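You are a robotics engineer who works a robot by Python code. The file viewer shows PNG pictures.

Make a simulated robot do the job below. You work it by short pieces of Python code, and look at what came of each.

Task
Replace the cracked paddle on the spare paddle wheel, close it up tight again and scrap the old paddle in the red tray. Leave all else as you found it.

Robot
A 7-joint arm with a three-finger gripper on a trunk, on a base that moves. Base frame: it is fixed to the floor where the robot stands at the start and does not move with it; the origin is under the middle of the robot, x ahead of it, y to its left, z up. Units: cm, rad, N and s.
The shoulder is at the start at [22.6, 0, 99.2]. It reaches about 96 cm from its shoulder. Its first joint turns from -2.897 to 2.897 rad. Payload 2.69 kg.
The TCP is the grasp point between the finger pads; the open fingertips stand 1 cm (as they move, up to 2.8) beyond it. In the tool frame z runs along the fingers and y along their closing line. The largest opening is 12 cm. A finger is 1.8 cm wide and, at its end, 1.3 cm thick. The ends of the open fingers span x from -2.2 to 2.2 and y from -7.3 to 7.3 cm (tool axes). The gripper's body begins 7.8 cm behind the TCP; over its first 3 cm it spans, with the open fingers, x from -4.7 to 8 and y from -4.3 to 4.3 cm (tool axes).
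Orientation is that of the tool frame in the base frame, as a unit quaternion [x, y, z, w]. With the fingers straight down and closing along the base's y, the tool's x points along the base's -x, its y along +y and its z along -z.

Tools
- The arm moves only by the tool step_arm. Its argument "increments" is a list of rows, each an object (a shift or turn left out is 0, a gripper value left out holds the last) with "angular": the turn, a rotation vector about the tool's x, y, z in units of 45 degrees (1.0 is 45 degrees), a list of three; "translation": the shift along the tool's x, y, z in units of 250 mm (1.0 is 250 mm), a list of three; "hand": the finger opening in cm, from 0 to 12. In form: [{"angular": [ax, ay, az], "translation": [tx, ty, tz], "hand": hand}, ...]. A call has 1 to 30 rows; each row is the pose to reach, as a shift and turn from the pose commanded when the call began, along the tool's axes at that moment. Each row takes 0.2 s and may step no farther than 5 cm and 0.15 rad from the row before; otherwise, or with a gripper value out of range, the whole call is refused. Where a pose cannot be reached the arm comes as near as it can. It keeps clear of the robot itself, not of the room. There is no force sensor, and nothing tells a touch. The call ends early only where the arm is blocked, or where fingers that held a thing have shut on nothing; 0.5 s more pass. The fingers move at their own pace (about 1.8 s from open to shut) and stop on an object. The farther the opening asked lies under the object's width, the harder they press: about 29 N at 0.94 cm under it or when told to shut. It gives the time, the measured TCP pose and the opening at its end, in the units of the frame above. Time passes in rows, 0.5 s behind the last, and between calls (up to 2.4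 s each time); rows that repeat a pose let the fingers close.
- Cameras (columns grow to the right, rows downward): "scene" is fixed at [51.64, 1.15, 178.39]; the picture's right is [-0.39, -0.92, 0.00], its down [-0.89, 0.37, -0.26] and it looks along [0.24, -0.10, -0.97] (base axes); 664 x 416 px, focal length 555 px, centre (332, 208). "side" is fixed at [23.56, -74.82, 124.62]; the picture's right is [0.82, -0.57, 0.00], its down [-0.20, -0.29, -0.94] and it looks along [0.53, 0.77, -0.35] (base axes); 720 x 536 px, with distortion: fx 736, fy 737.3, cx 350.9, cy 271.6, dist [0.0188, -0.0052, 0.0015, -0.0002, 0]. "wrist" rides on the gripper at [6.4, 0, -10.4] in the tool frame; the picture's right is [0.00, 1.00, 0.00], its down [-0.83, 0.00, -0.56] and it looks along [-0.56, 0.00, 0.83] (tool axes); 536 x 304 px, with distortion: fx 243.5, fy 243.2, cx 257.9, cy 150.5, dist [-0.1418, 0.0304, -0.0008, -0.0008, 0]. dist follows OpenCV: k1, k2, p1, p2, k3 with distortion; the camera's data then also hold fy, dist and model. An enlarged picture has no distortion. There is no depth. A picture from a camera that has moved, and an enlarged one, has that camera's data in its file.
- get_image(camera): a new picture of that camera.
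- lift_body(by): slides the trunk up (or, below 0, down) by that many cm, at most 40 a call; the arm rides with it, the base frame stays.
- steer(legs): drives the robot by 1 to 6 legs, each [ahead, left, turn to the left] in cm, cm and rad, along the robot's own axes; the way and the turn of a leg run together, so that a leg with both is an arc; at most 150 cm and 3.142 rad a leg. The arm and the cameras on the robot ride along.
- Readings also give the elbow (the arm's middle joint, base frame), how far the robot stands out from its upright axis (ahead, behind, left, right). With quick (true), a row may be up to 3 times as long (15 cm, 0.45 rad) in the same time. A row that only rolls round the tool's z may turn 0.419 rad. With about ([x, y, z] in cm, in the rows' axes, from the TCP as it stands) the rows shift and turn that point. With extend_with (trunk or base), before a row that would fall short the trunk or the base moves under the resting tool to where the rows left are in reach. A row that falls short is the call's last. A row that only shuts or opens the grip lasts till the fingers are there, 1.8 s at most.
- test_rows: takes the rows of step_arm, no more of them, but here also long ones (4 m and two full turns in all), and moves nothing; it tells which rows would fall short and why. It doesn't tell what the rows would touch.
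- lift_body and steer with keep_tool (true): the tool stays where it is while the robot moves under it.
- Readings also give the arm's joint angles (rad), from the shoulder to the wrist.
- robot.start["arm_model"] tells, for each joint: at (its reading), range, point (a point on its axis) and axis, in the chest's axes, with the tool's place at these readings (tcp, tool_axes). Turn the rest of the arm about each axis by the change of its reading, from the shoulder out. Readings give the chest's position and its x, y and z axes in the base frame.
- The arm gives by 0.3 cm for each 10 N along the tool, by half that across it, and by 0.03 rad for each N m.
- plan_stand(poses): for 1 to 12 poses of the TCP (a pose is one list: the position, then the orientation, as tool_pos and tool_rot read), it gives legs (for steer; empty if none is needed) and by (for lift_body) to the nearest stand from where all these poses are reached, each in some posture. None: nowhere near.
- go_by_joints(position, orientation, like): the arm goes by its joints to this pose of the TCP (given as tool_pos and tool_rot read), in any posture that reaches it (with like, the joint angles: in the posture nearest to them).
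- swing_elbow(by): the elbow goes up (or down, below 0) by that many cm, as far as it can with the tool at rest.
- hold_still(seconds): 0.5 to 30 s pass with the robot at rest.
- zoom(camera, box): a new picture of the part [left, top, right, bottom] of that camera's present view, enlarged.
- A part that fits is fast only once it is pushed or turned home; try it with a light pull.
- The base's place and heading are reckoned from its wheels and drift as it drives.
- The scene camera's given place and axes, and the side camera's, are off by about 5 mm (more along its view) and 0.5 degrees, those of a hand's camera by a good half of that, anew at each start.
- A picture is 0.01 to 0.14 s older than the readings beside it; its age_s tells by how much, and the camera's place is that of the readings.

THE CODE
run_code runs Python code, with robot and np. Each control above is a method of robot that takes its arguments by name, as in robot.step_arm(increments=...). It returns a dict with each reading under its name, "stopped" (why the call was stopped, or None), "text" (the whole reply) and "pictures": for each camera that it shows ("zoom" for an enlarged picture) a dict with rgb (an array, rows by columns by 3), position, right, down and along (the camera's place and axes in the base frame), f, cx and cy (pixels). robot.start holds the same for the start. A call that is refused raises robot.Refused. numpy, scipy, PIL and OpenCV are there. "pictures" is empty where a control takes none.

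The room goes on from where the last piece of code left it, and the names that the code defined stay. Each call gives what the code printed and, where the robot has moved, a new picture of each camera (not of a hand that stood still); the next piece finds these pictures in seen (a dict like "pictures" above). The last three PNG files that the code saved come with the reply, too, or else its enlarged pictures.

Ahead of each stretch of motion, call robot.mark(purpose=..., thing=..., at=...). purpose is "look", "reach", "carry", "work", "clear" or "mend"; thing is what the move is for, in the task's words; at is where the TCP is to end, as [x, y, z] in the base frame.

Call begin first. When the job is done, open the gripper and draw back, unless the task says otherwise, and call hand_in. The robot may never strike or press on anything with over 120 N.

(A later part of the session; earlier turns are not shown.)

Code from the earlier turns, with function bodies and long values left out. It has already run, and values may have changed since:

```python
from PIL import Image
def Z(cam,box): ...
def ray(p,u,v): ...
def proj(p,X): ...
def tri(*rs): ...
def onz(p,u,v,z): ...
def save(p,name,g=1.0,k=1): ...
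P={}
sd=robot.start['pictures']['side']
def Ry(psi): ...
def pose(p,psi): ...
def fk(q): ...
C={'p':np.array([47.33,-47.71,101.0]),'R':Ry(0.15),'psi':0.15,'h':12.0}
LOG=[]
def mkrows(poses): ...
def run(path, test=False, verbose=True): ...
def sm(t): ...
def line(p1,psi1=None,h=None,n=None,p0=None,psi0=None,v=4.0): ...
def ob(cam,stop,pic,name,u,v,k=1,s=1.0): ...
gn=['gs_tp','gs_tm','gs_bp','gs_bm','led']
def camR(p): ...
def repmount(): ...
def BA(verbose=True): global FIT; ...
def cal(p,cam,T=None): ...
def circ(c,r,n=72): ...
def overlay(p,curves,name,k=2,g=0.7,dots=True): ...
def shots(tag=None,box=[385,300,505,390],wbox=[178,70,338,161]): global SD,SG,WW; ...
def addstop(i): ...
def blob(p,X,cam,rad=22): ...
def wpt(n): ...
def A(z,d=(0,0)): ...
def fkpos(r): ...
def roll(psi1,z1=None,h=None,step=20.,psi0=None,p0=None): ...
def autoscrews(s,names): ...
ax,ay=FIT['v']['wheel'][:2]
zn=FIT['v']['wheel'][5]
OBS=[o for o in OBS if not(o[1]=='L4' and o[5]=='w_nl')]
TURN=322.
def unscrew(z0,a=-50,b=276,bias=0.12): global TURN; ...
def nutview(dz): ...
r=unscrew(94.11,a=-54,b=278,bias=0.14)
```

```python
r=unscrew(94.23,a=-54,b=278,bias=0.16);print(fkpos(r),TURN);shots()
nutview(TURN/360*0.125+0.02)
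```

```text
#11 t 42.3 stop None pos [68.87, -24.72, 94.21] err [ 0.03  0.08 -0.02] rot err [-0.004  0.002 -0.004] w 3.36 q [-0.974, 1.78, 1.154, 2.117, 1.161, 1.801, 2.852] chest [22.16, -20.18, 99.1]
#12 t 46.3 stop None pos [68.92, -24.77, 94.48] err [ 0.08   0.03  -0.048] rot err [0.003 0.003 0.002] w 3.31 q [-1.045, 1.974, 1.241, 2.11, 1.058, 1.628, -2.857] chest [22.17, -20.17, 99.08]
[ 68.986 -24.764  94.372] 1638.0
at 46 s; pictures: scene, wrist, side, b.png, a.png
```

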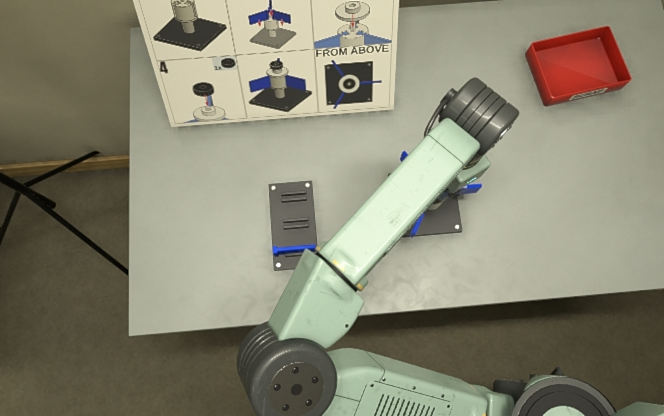

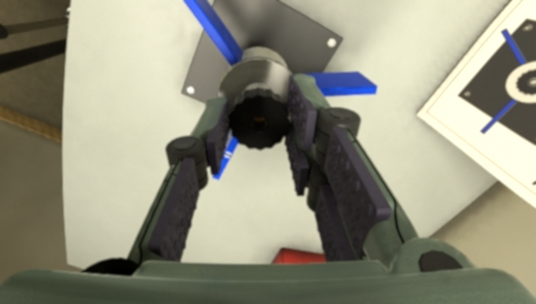

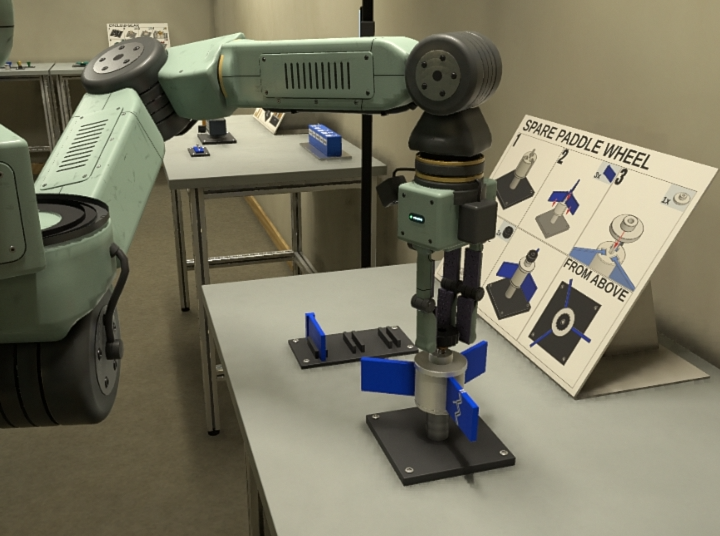

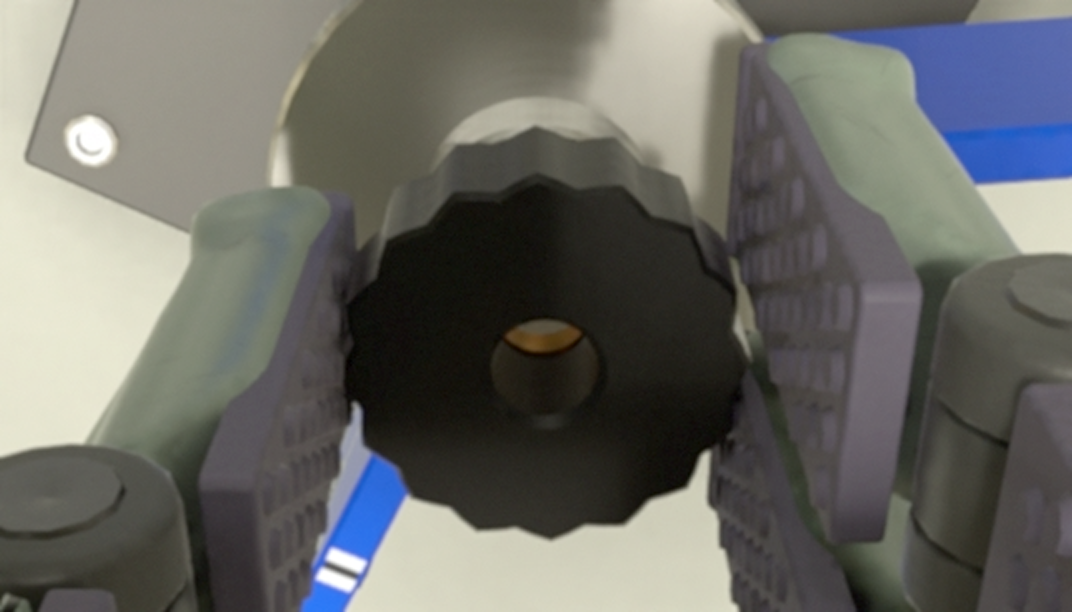

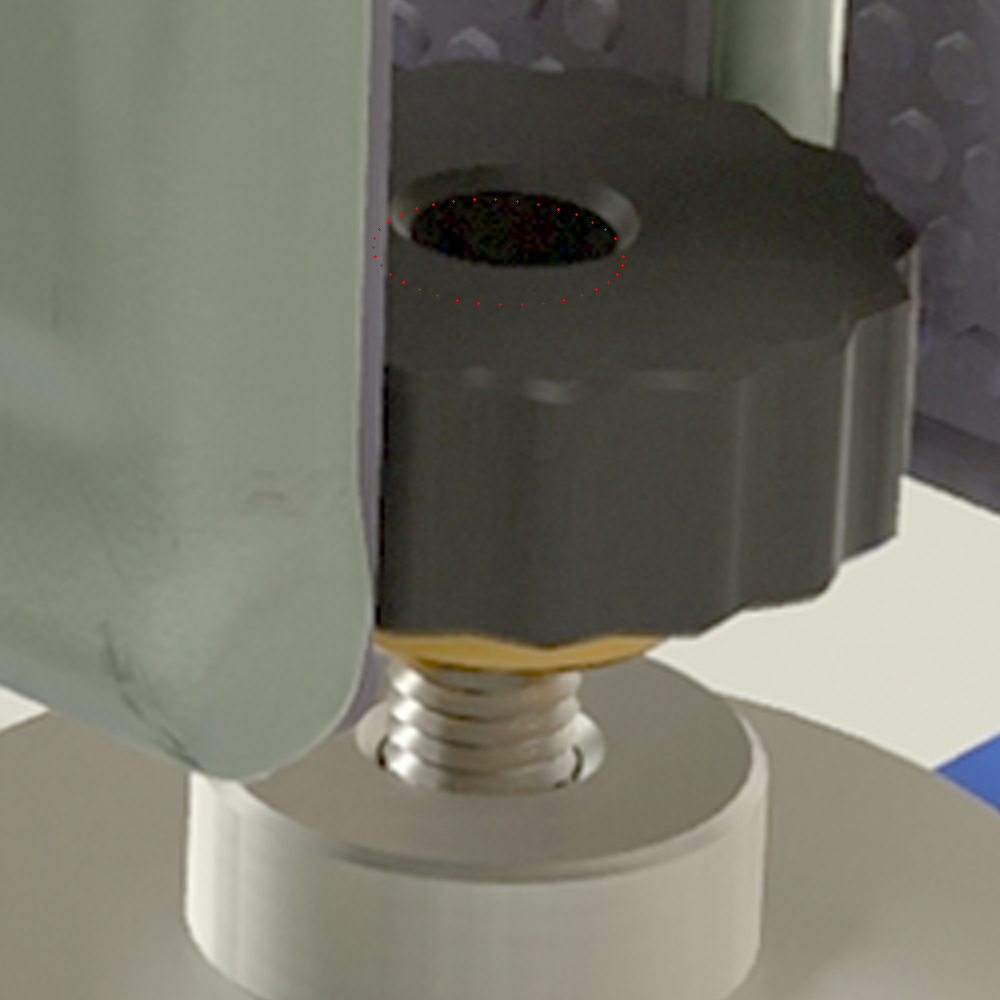

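```python
def arc(p1,psi1=None,up0=4.,up1=4.,h=None,v=3.5,pre=0.,post=0.,nmin=6,p0=None,psi0=None):
    # straight up by pre, Bezier, straight down by post; eased in time
    p0=C['p'].copy() if p0 is None else np.array(p0,float);psi0=C['psi'] if psi0 is None else psi0
    p1=np.array(p1,float);psi1=psi0 if psi1 is None else psi1;ez=np.array([0,0,1.])
    a=p0+pre*ez;d=p1+post*ez;b=a+up0*ez;c=d+up1*ez
    t=np.linspace(0,1,200)[:,None]
    B=(1-t)**3*a+3*t*(1-t)**2*b+3*t*t*(1-t)*c+t**3*d
    Pp=np.vstack([p0,B,p1]);S=np.r_[psi0,psi0+(psi1-psi0)*sm(t[:,0]),psi1]
    ds=np.maximum(np.linalg.norm(np.diff(Pp,axis=0),axis=1)/v,np.abs(np.diff(S))/8.0)+1e-9
    ds[0]*=2;ds[-1]*=2
    s=np.r_[0,np.cumsum(ds)];n=max(nmin,int(np.ceil(s[-1]))+4)
    w=np.ones(n);w[:3]=[.15,.45,.8];w[-4:]=[.8,.5,.25,.08];u=np.cumsum(w)/w.sum()*s[-1]
    return [(np.array([np.interp(x,s,Pp[:,i]) for i in range(3)]),float(np.interp(x,s,S)),h) for x in u]
NUT=np.array([78.0,-36.5,83.1])
robot.mark(purpose='carry',thing='knurled nut: set it aside on the table',at=list(NUT))
path=arc(NUT,272,up0=3,up1=12,pre=0.8,post=1.5,h=0)
for p in path: print(p[0],round(p[1],1))
r=run(path);print(fkpos(r))
def sbox(X,w=120):
    u,v=proj(cal(sd,'side'),X);u=int(np.clip(u,w/2,720-w/2));v=int(np.clip(v,w*3/8,536-w*3/8));return [u-w//2,v-w*3//8,u+w//2,v+w*3//8]
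shots(box=sbox(NUT-[0,0,2]))
D4=Z('side',[385,320,505,410]);save(D4,'c.png',k=2,g=0.8)
```

```text
[ 68.84  -24.8    94.779] 278.0
[ 68.899 -24.876  95.72 ] 278.0
[ 70.387 -26.776  96.612] 277.0
[ 72.423 -29.376  96.154] 275.7
[ 74.323 -31.803  94.872] 274.4
[ 75.966 -33.902  92.866] 273.3
[ 77.192 -35.467  90.191] 272.5
[ 77.864 -36.326  87.04 ] 272.1
[ 78.    -36.5    84.489] 272.0
[ 78.    -36.5    83.652] 272.0
[ 78.    -36.5    83.234] 272.0
[ 78.  -36.5  83.1] 272.0
#13 t 49.1 stop None pos [78.07, -36.58, 83.08] err [ 0.07 -0.08 -0.02] rot err [ 0.003  0.    -0.004] w 3.31 q [-0.583, 1.864, 1.604, 1.834, 1.297, 1.468, -2.831] chest [22.17, -20.17, 99.15]
[ 78.14  -36.544  83.024]
at 49 s; pictures: scene, wrist, side, a.png, b.png, c.png
```

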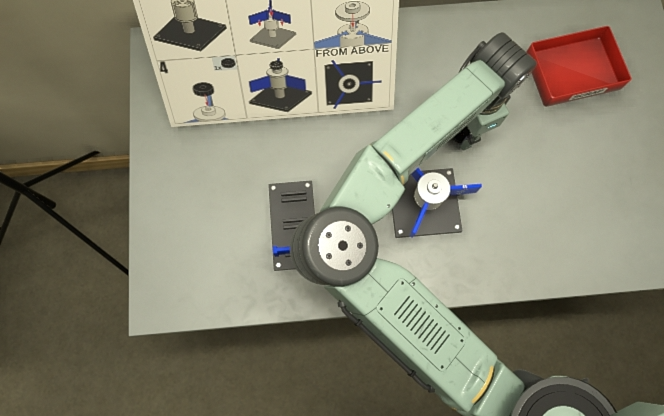

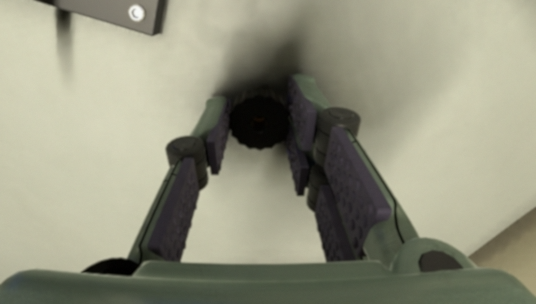

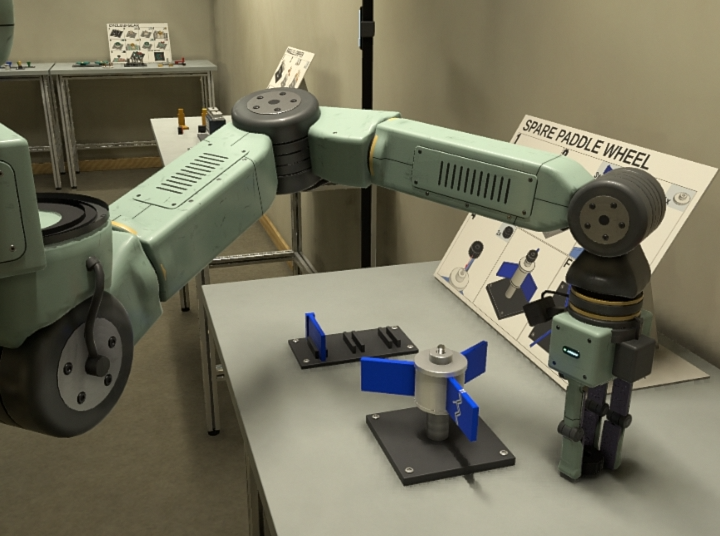

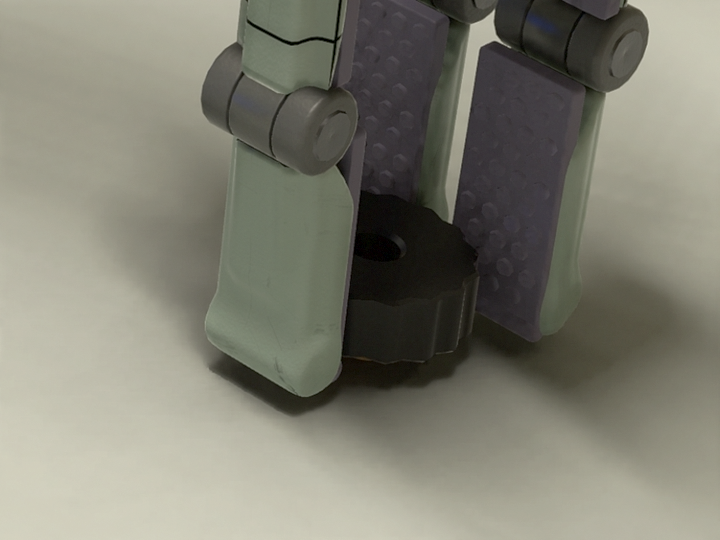

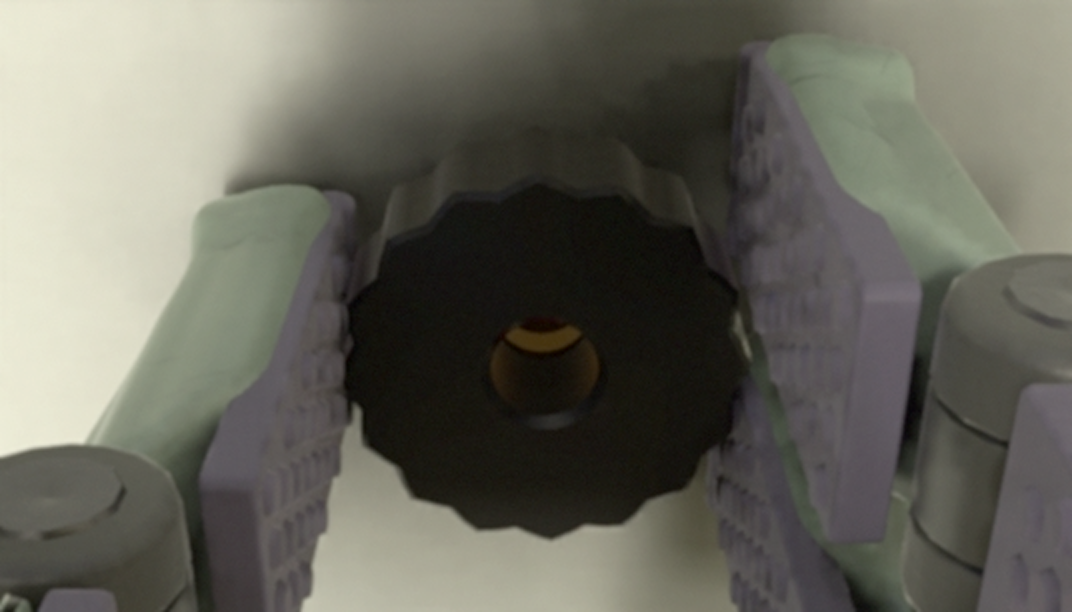

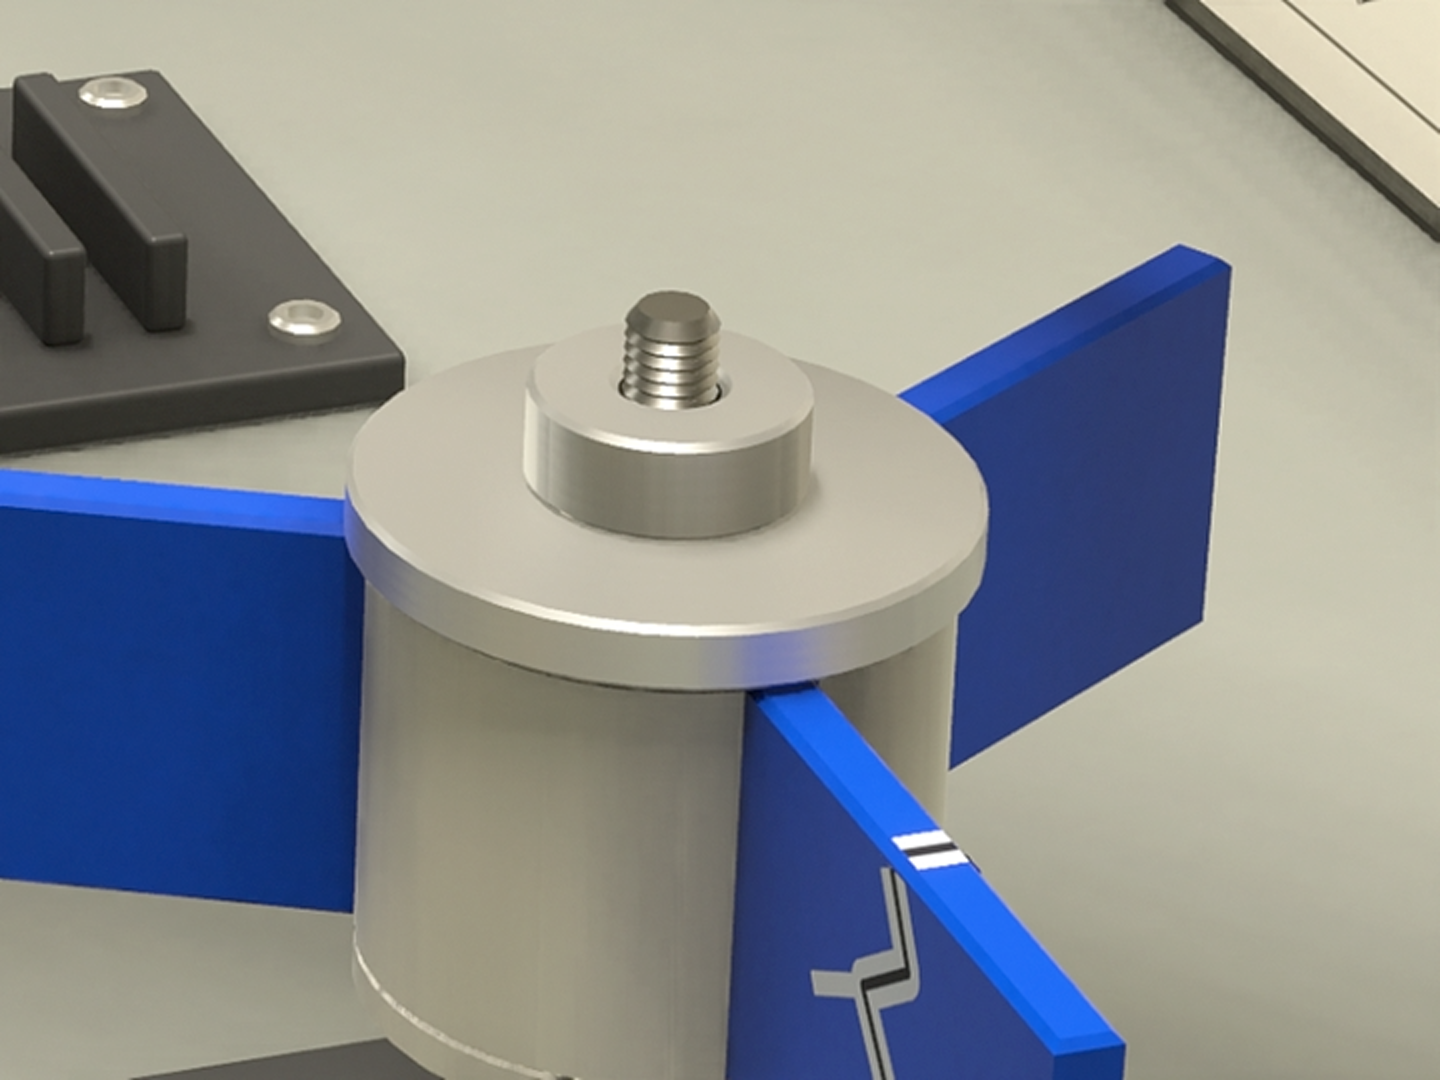

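```python
def onaxis(p,u,v): return tri(ray(p,u,v),(np.array([ax,ay,0.]),np.array([0,0,1.])))
print('stud top',onaxis(cal(D4,'side'),336,152.5),'boss top',onaxis(cal(D4,'side'),334.7,191.5))
s=addstop(13);LOG[13]['SG']=Z('side',[530,310,650,400]);t=autoscrews(s,['w_fr'])
robot.mark(purpose='clear',thing='knurled nut',at=list(NUT))
run([(NUT,272,4.6)])
LOG[-1]['SD']=Z('side',sbox(NUT-[0,0,2]));LOG[-1]['WW']=Z('wrist',[178,70,338,161])
robot.mark(purpose='reach',thing='cap of the paddle wheel',at=list(A(92.8)))
path=arc(A(92.8),258,up0=12,up1=4,pre=1.5,post=1.8,h=4.6)
path=[(p,s,4.6 if i<4 else 3.8) for i,(p,s,h) in enumerate(path)]
for p in path: print(p[0],round(p[1],1))
r=run(path);print(fkpos(r));shots()
LOG[-1]['SG']=Z('side',[390,190,510,280])
Image.fromarray(np.vstack([LOG[13]['SG']['rgb'],LOG[-1]['SG']['rgb']])).save('c.png')
```

```text
stud top (array([ 68.839, -24.801,  91.362]), [np.float64(0.002232126706180485), np.float64(0.002232126706169316)]) boss top (array([ 68.842, -24.804,  90.634]), [np.float64(0.006368369651309959), np.float64(0.00636836965130566)])
#14 t 49.9 stop None pos [78.07, -36.57, 83.08] err [ 0.07 -0.07 -0.02] rot err [ 0.003  0.    -0.004] w 4.62 q [-0.583, 1.864, 1.604, 1.834, 1.297, 1.466, -2.831] chest [22.17, -20.17, 99.15]
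[ 78.    -36.5    83.343] 272.0
[ 78.   -36.5   84.07] 272.0
[ 77.948 -36.434  86.124] 271.9
[ 77.466 -35.818  89.25 ] 271.2
[ 76.454 -34.525  92.023] 269.6
[ 74.997 -32.664  94.214] 267.4
[ 73.238 -30.417  95.715] 264.7
[ 71.302 -27.944  96.441] 261.8
[ 69.361 -25.465  95.948] 258.8
[ 68.84  -24.8    94.142] 258.0
[ 68.84  -24.8    93.334] 258.0
[ 68.84  -24.8    92.929] 258.0
[ 68.84 -24.8   92.8 ] 258.0
#15 t 52.8 stop None pos [68.88, -24.73, 92.9] err [0.04 0.07 0.1 ] rot err [-0.001  0.002 -0.   ] w 3.79 q [-1.026, 1.899, 1.246, 2.135, 1.119, 1.655, -2.541] chest [22.17, -20.18, 99.11]
[ 68.975 -24.756  92.738]
at 53 s; pictures: scene, wrist, side, a.png, b.png, c.png
```

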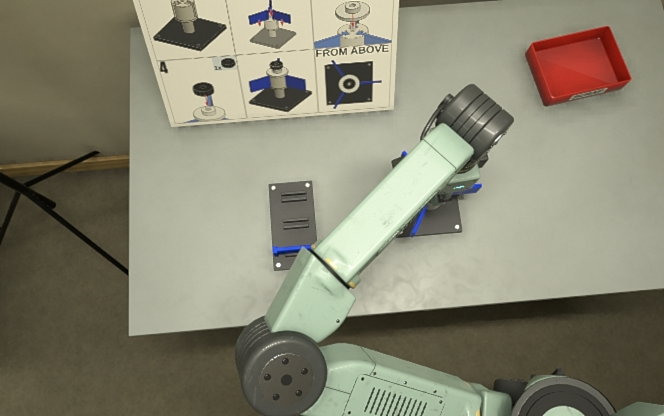

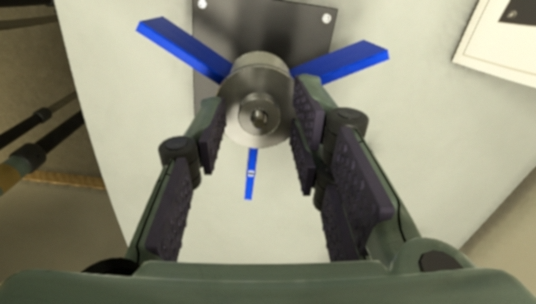

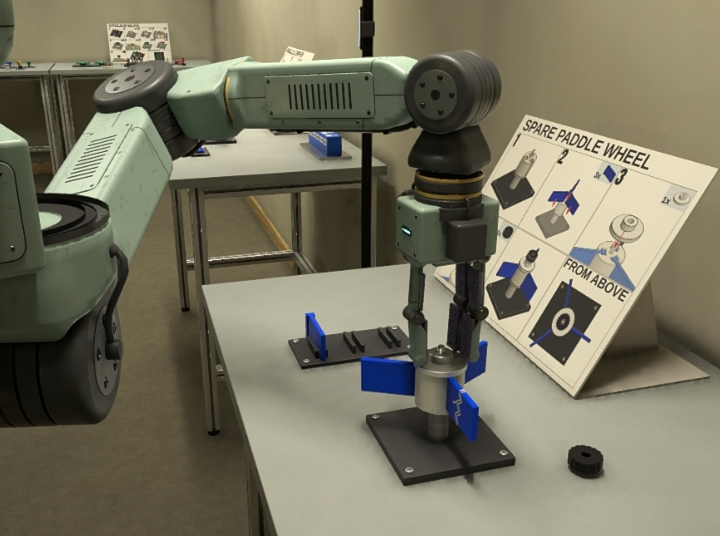

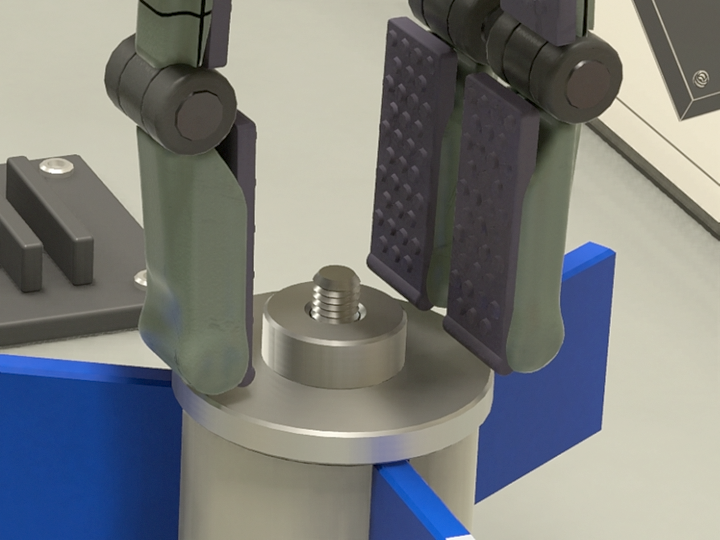

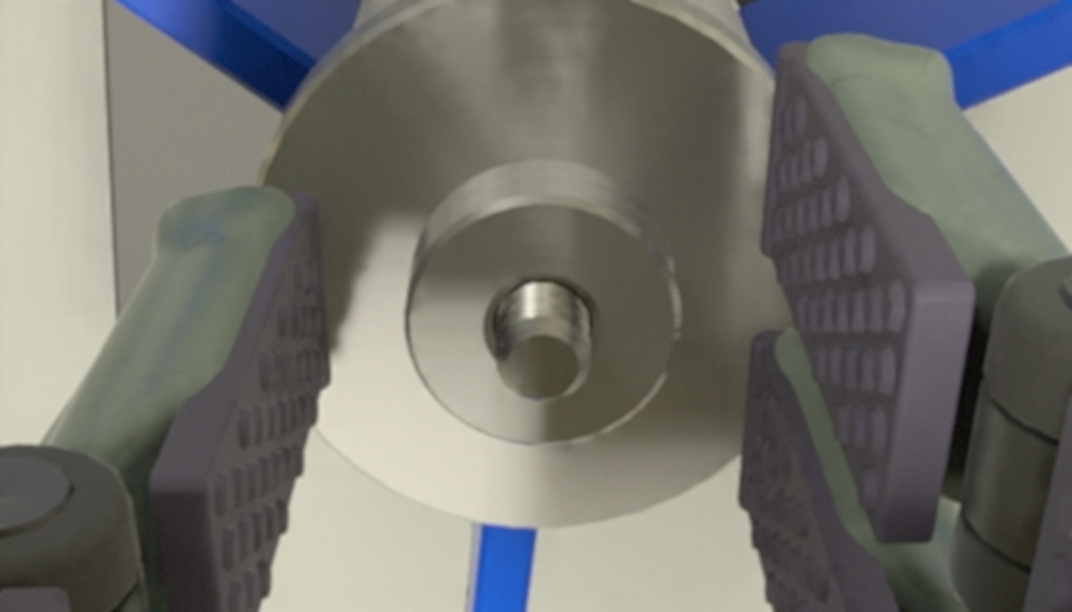

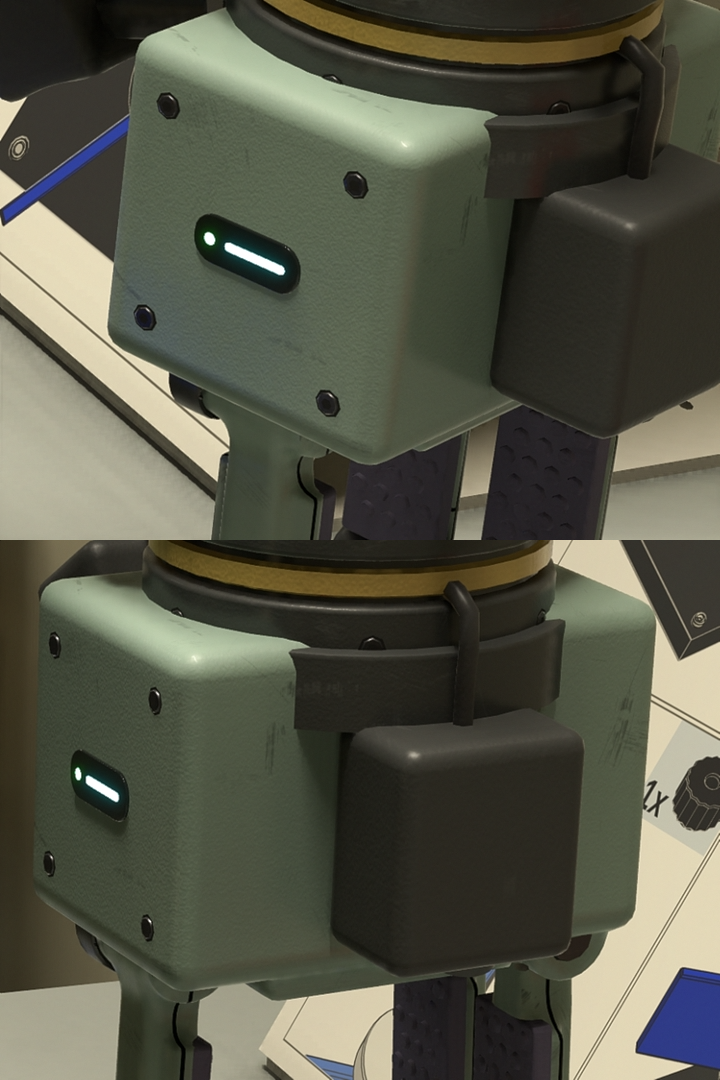

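```python
for n,(u,v) in zip(gn,[(168,105.5),(356,184.5),(144.5,317.5),(328,403.5),(209.5,239)]): ob('side','L13',LOG[13]['SG'],n,u,v)
s=addstop(15)
for n,(u,v) in zip(gn,[(55.5,645),(155,701),(49.5,864),(148,927.5),(78.5,774)]): ob('side',s,LOG[15]['SG'],n,u,v-540)
t=autoscrews(s,['w_nl','w_fl'])
P['stud']=np.array([68.84,-24.8,91.36]);ob('wrist',s,WW,'stud',543,367,2);ob('side',None,D4,'stud',336,152.5)
for n,u,v in [('f4_3.8',318,197),('f5_3.8',331,386),('f0_3.8',778,45),('f1_3.8',761,250),('f2_3.8',752,335),('f3_3.8',738,505)]: ob('wrist',s,WW,n,u,v,2,1.5)
BA()
T=FIT['T'][s];print(T[0],'stud in tool',T[1].T@(FIT['v']['stud']-T[0]))
r=run([(A(92.8),258,0)]);LOG[-1]['SD']=Z('side',[385,300,505,390]);LOG[-1]['WW']=Z('wrist',[178,70,338,161]);LOG[-1]['WB']=Z('wrist',[130,0,400,153]);LOG[-1]['SG']=Z('side',[390,190,510,280])
CAP=np.array([70.5,-41.0,83.6])
robot.mark(purpose='carry',thing='cap: lift it off the stud and set it aside',at=list(CAP))
r=run(line(A(95.6),h=0,n=5));print(fkpos(r));shots()
LOG[-1]['WB']=Z('wrist',[130,0,400,153]);LOG[-1]['SG']=Z('side',[390,160,510,250])
```

```text
d_scene [-0.493  0.311 -0.681 -0.004  0.005 -0.   ] +- [0.256 0.283 0.239 0.003 0.003 0.002]
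d_side [-0.2    0.02  -0.419  0.005 -0.003  0.001] +- [0.102 0.104 0.133 0.001 0.001 0.001]
d_wrist [-0.53  -0.194  0.132 -0.002 -0.001 -0.   ] +- [0.025 0.016 0.102 0.001 0.001 0.001]
d_s0 [-0.29   0.291  0.035  0.    -0.     0.002] +- [0.064 0.072 0.036 0.001 0.001 0.002]
d_s1 [ 0.027 -0.001  0.035  0.001  0.     0.001] +- [0.048 0.045 0.035 0.001 0.001 0.001]
d_L0 [-0.014  0.016 -0.026 -0.001 -0.    -0.   ] +- [0.027 0.027 0.026 0.001 0.001 0.001]
d_L1 [-0.021  0.003  0.012 -0.    -0.    -0.   ] +- [0.026 0.026 0.025 0.001 0.001 0.001]
d_L3 [-0.034  0.018 -0.035 -0.    -0.    -0.   ] +- [0.029 0.028 0.026 0.001 0.001 0.001]
d_L4 [-0.01  -0.021  0.036 -0.    -0.    -0.001] +- [0.029 0.029 0.026 0.001 0.001 0.001]
d_L13 [ 0.043  0.002 -0.006 -0.     0.    -0.   ] +- [0.034 0.032 0.034 0.001 0.001 0.001]
d_L15 [ 0.023 -0.028 -0.041  0.001  0.001  0.   ] +- [0.028 0.028 0.026 0.001 0.001 0.001]
wheel [ 68.861 -24.784  81.155 -17.737   5.111  92.34 ] +- [0.027 0.028 0.106 0.085 0.011 0.107]
rack [ 74.283  -1.299  80.754 -17.844   7.107   3.103] +- [0.051 0.07  0.115 0.127 0.017 0.014]
gs [  1.703  -4.187 -12.843  -9.237] +- [0.005 0.022 0.102 0.1  ]
led [  0.651  -4.244 -11.038] +- [0.007 0.023 0.101]
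fx [1.306 0.91 ] +- [0.008 0.007]
crk_botn [ 66.118 -32.483  85.359] +- [0.042 0.036 0.109]
crk_top [ 66.379 -32.632  88.93 ] +- [0.032 0.03  0.105]
fo12 [6.09  0.951] +- [0.048 0.096]
fo3.8 [1.919 2.701] +- [0.013 0.106]
fo4.8 [2.453 2.688] +- [0.014 0.103]
fo6 [3.054 2.591] +- [0.015 0.103]
new_T [70.606  3.631 84.328] +- [0.06  0.088 0.117]
new_botn [68.123 -3.201 80.669] +- [0.053 0.075 0.117]
new_tip [68.398 -3.294 84.274] +- [0.053 0.074 0.114]
pf_top [ 76.912 -23.078  88.952] +- [0.052 0.046 0.111]
pl_nr_bot [ 61.327 -28.688  80.072] +- [0.044 0.043 0.114]
pl_nr_top [ 61.401 -28.607  80.93 ] +- [0.036 0.035 0.11 ]
pn_top [ 63.373 -18.683  88.947] +- [0.044 0.05  0.11 ]
stud [ 68.845 -24.807  91.41 ] +- [0.031 0.032 0.103]
mount [  6.018  -0.111 -10.203] [[ 0.004  1.    -0.002]
 [-0.83   0.002 -0.557]
 [-0.557  0.004  0.83 ]]
wrist s0 crk_botn [-1.734 -0.474]
[ 68.854 -24.726  92.878] stud in tool [-0.08   0.012  1.467]
#16 t 53.8 stop None pos [68.88, -24.72, 92.89] err [0.04 0.08 0.09] rot err [-0.001  0.002 -0.   ] w 2.25 q [-1.026, 1.899, 1.246, 2.135, 1.119, 1.655, -2.541] chest [22.17, -20.17, 99.11]
#17 t 55.1 stop None pos [68.7, -24.82, 95.47] err [-0.14 -0.02 -0.13] rot err [-0.001  0.004 -0.   ] w 2.25 q [-1.03, 1.93, 1.197, 2.1, 1.068, 1.689, -2.529] chest [22.17, -20.17, 99.11]
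[ 68.828 -24.693  95.328]
at 55 s; pictures: scene, wrist, side, a.png, b.png
```

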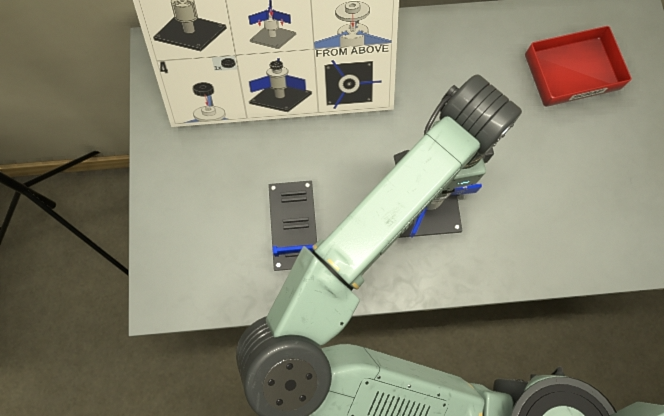

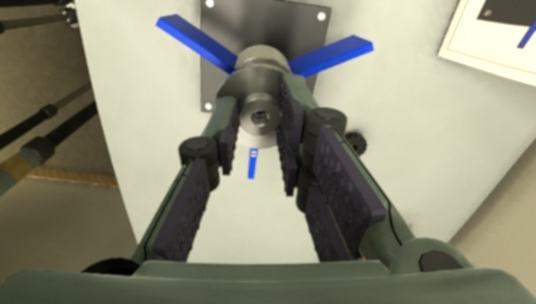

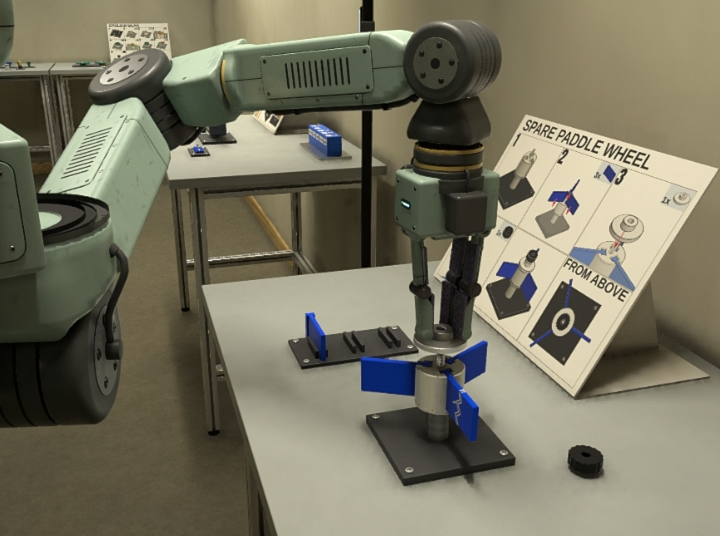

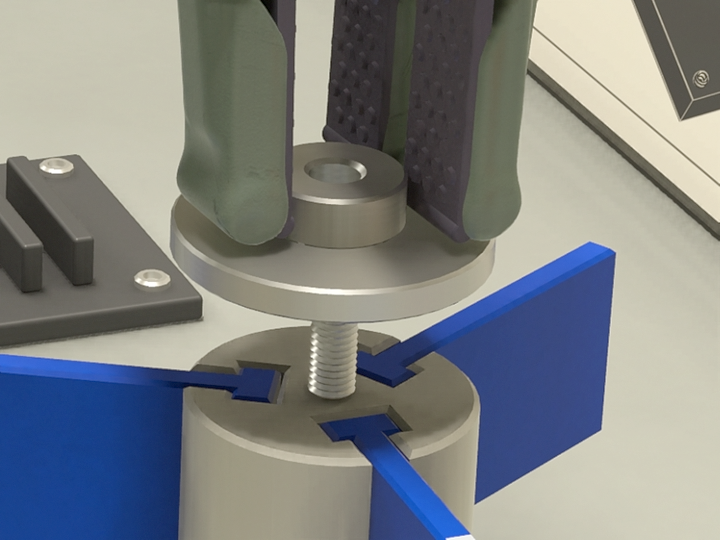

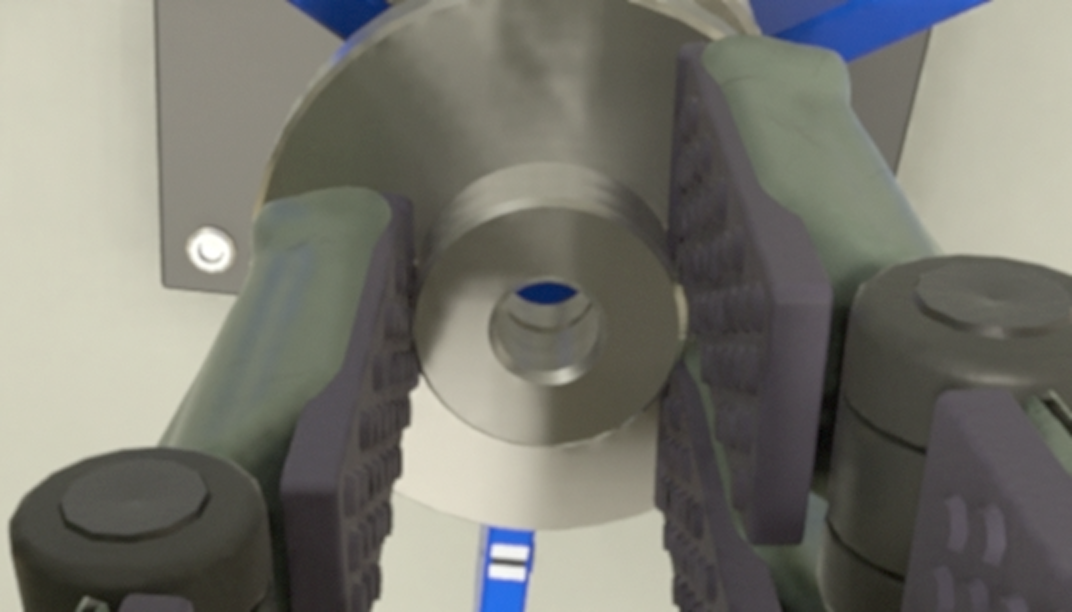

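```python
CAP=np.array([70.8,-41.3,83.66])
path=arc(CAP,258,up0=2.5,up1=13,pre=0.0,post=1.5,h=0)
for p in path: print(p[0],round(p[1],1))
r=run(path);print(fkpos(r));shots(box=sbox(CAP-[0,0,2.5]))
D5=Z('side',[400,340,500,415]);S5=Z('scene',[405,163,485,213]);save(D5,'b.png',k=2,g=0.8);save(S5,'c.png',k=2,g=0.9)
```

```text
[ 68.863 -24.994  96.047] 258.0
[ 69.021 -26.324  96.679] 258.0
[ 69.334 -28.956  96.898] 258.0
[ 69.722 -32.226  96.427] 258.0
[ 70.09  -35.32   95.262] 258.0
[ 70.411 -38.023  93.358] 258.0
[ 70.649 -40.025  90.722] 258.0
[ 70.775 -41.091  87.581] 258.0
[ 70.8   -41.3    85.043] 258.0
[ 70.8  -41.3   84.21] 258.0
[ 70.8   -41.3    83.793] 258.0
[ 70.8  -41.3   83.66] 258.0
#18 t 57.8 stop None pos [70.76, -41.49, 83.56] err [-0.04 -0.19 -0.1 ] rot err [-0.001  0.002 -0.   ] w 2.25 q [-0.518, 1.857, 1.538, 1.998, 1.295, 1.482, -2.831] chest [22.09, -20.16, 99.1]
[ 70.758 -41.402  83.597]
at 58 s; pictures: scene, wrist, side, a.png, b.png, c.png
```

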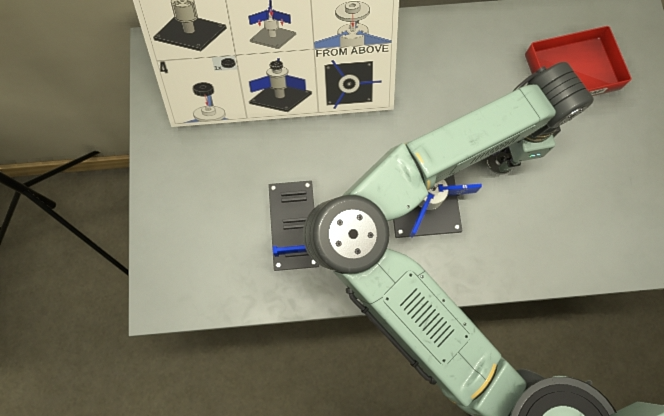

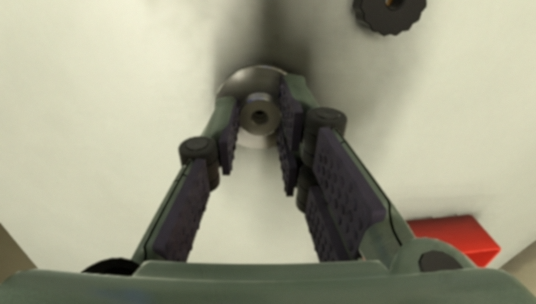

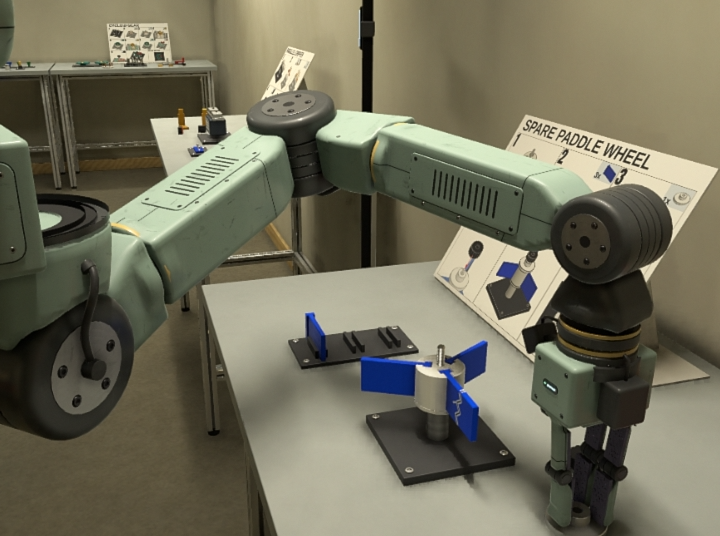

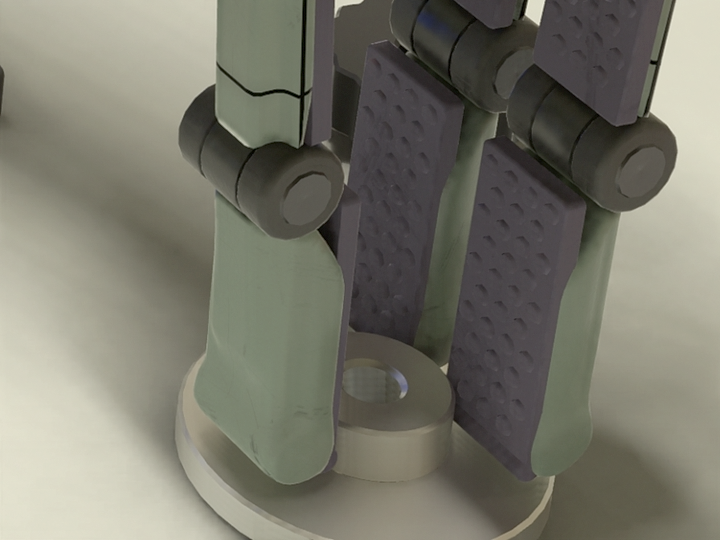

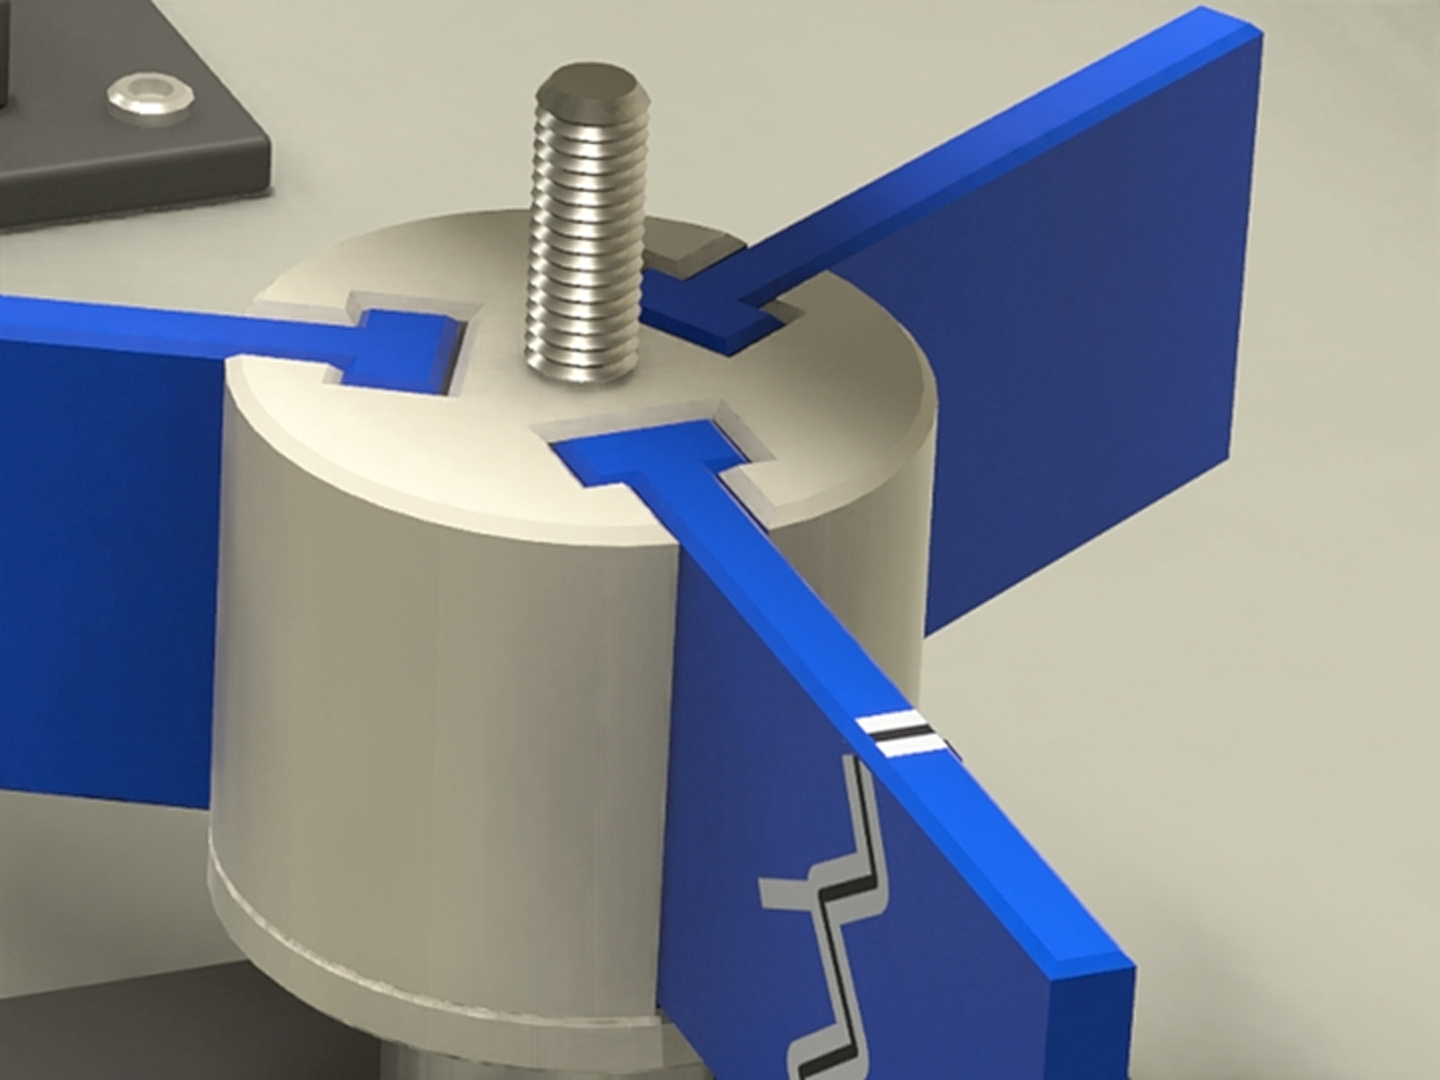

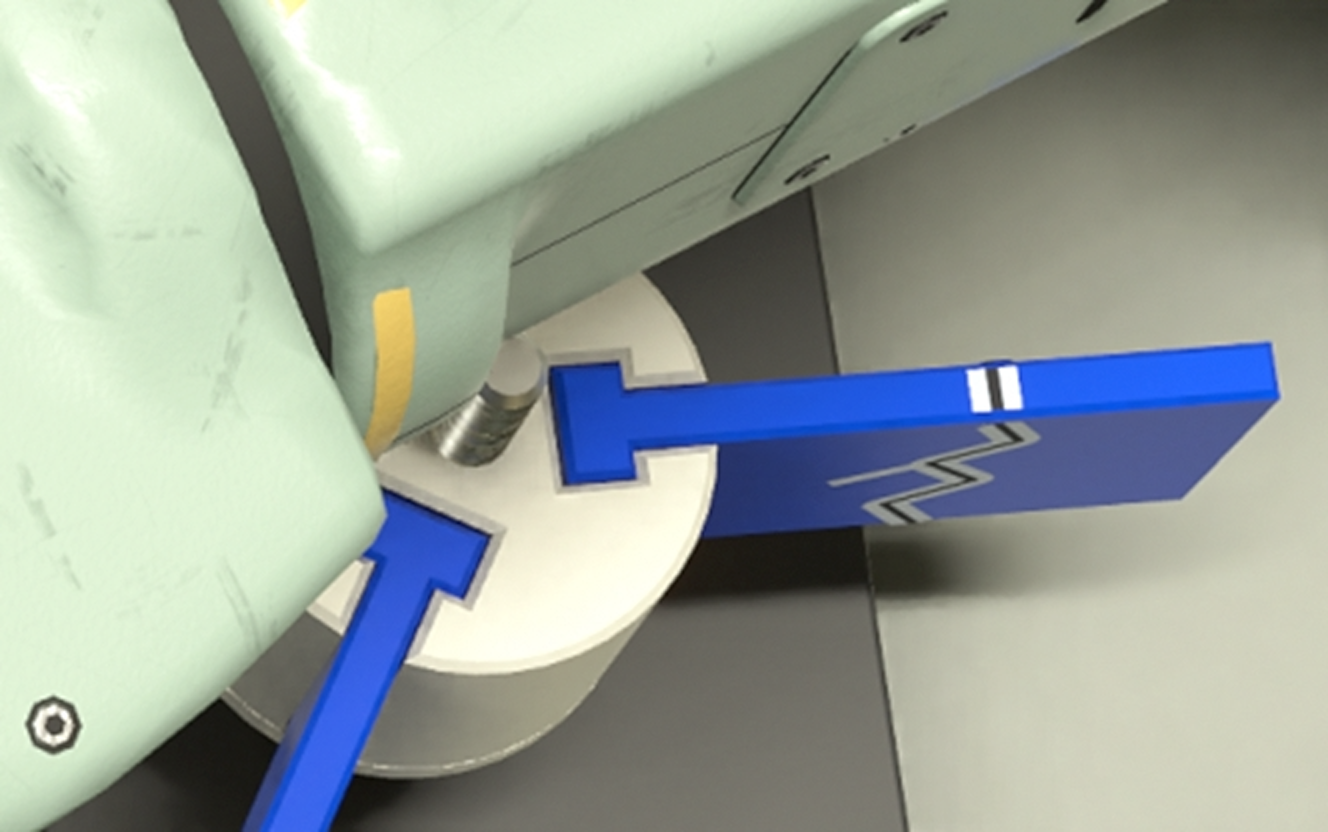

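```python
AX=FIT['v']['wheel'][:2].copy()*0.6+FIT['v']['stud'][:2]*0.4;ax,ay=AX
ang=np.radians(FIT['v']['wheel'][3]-90);U=np.array([np.cos(ang),np.sin(ang),0]);Vv=np.array([-U[1],U[0],0]);PSI=np.degrees(ang)+360
print(AX,U,Vv,PSI)
cs=cal(S5,'scene');cd=cal(D5,'side')
for n,a,b in [('T in far',(550,367),(713,420)),('T out far',(620,362),(752,459)),('tip far',(1271,342),(1136,967)),('tip near',(1279,398),(1050,980)),('chamfer in far',(543,354),(722,400)),('chamfer in near',(556,494),(531,427)),('chamfer out far',(629,348),(776,460))]:
    X,e=tri(ray(cs,a[0]/2,a[1]/2),ray(cd,b[0]/2,b[1]/2));d=X-A(0);print(n,round(d@U,3),round(d@Vv,3),round(X[2],3),np.round(e[0],3))
robot.mark(purpose='clear',thing='cap',at=list(CAP))
run([(CAP,258,3.8)])
LOG[-1]['SD']=Z('side',sbox(CAP-[0,0,2.5]));LOG[-1]['WW']=Z('wrist',[178,70,338,161])
GP=A(89.65)+5.1*U
robot.mark(purpose='reach',thing='cracked paddle',at=list(GP))
path=arc(GP,PSI,up0=11,up1=3,pre=1.2,post=2.6,h=3.8)
path=[(p,s,3.8 if i<4 else 2.4) for i,(p,s,h) in enumerate(path)]
for p in path: print(p[0],round(p[1],1))
r=run(path);print(fkpos(r));shots(box=[385,340,505,430],wbox=[153,0,363,120])
LOG[-1]['SG']=Z('side',sbox(GP+[0,0,11]-2*Vv));save(LOG[-1]['SG'],'c.png')
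```

```text
[ 68.855 -24.793] [-0.305 -0.952  0.   ] [ 0.952 -0.305  0.   ] 252.26312998748244
T in far 0.918 0.636 89.093 0.005
T out far 1.616 0.614 89.144 0.002
tip far 8.245 0.314 88.933 0.004
tip near 8.232 -0.279 88.934 0.006
chamfer in far 0.84 0.741 89.197 0.011
chamfer in near 0.782 -0.7 89.171 0.006
chamfer out far 1.721 0.746 89.169 0.002
#19 t 58.7 stop None pos [70.75, -41.35, 83.47] err [-0.05 -0.05 -0.19] rot err [-0.001  0.002 -0.   ] w 3.79 q [-0.518, 1.855, 1.539, 2.0, 1.297, 1.482, -2.831] chest [22.1, -20.16, 99.09]
[ 70.8   -41.3    83.905] 258.0
[ 70.8  -41.3   84.64] 258.0
[ 70.75  -41.133  87.024] 257.9
[ 70.444 -40.113  90.095] 257.4
[ 69.823 -38.047  92.516] 256.4
[ 68.975 -35.223  93.874] 255.0
[ 68.042 -32.118  94.048] 253.5
[ 67.303 -29.658  92.375] 252.3
[ 67.301 -29.651  91.006] 252.3
[ 67.301 -29.651  90.189] 252.3
[ 67.301 -29.651  89.781] 252.3
[ 67.301 -29.651  89.65 ] 252.3
#20 t 61.4 stop None pos [67.28, -29.64, 89.55] err [-0.021  0.011 -0.1  ] rot err [-0.    -0.    -0.001] w 2.35 q [-0.894, 1.845, 1.297, 2.197, 1.19, 1.625, -2.609] chest [22.05, -20.09, 99.35]
[ 67.305 -29.474  89.647]
at 61 s; pictures: scene, wrist, side, a.png, b.png, c.png
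```

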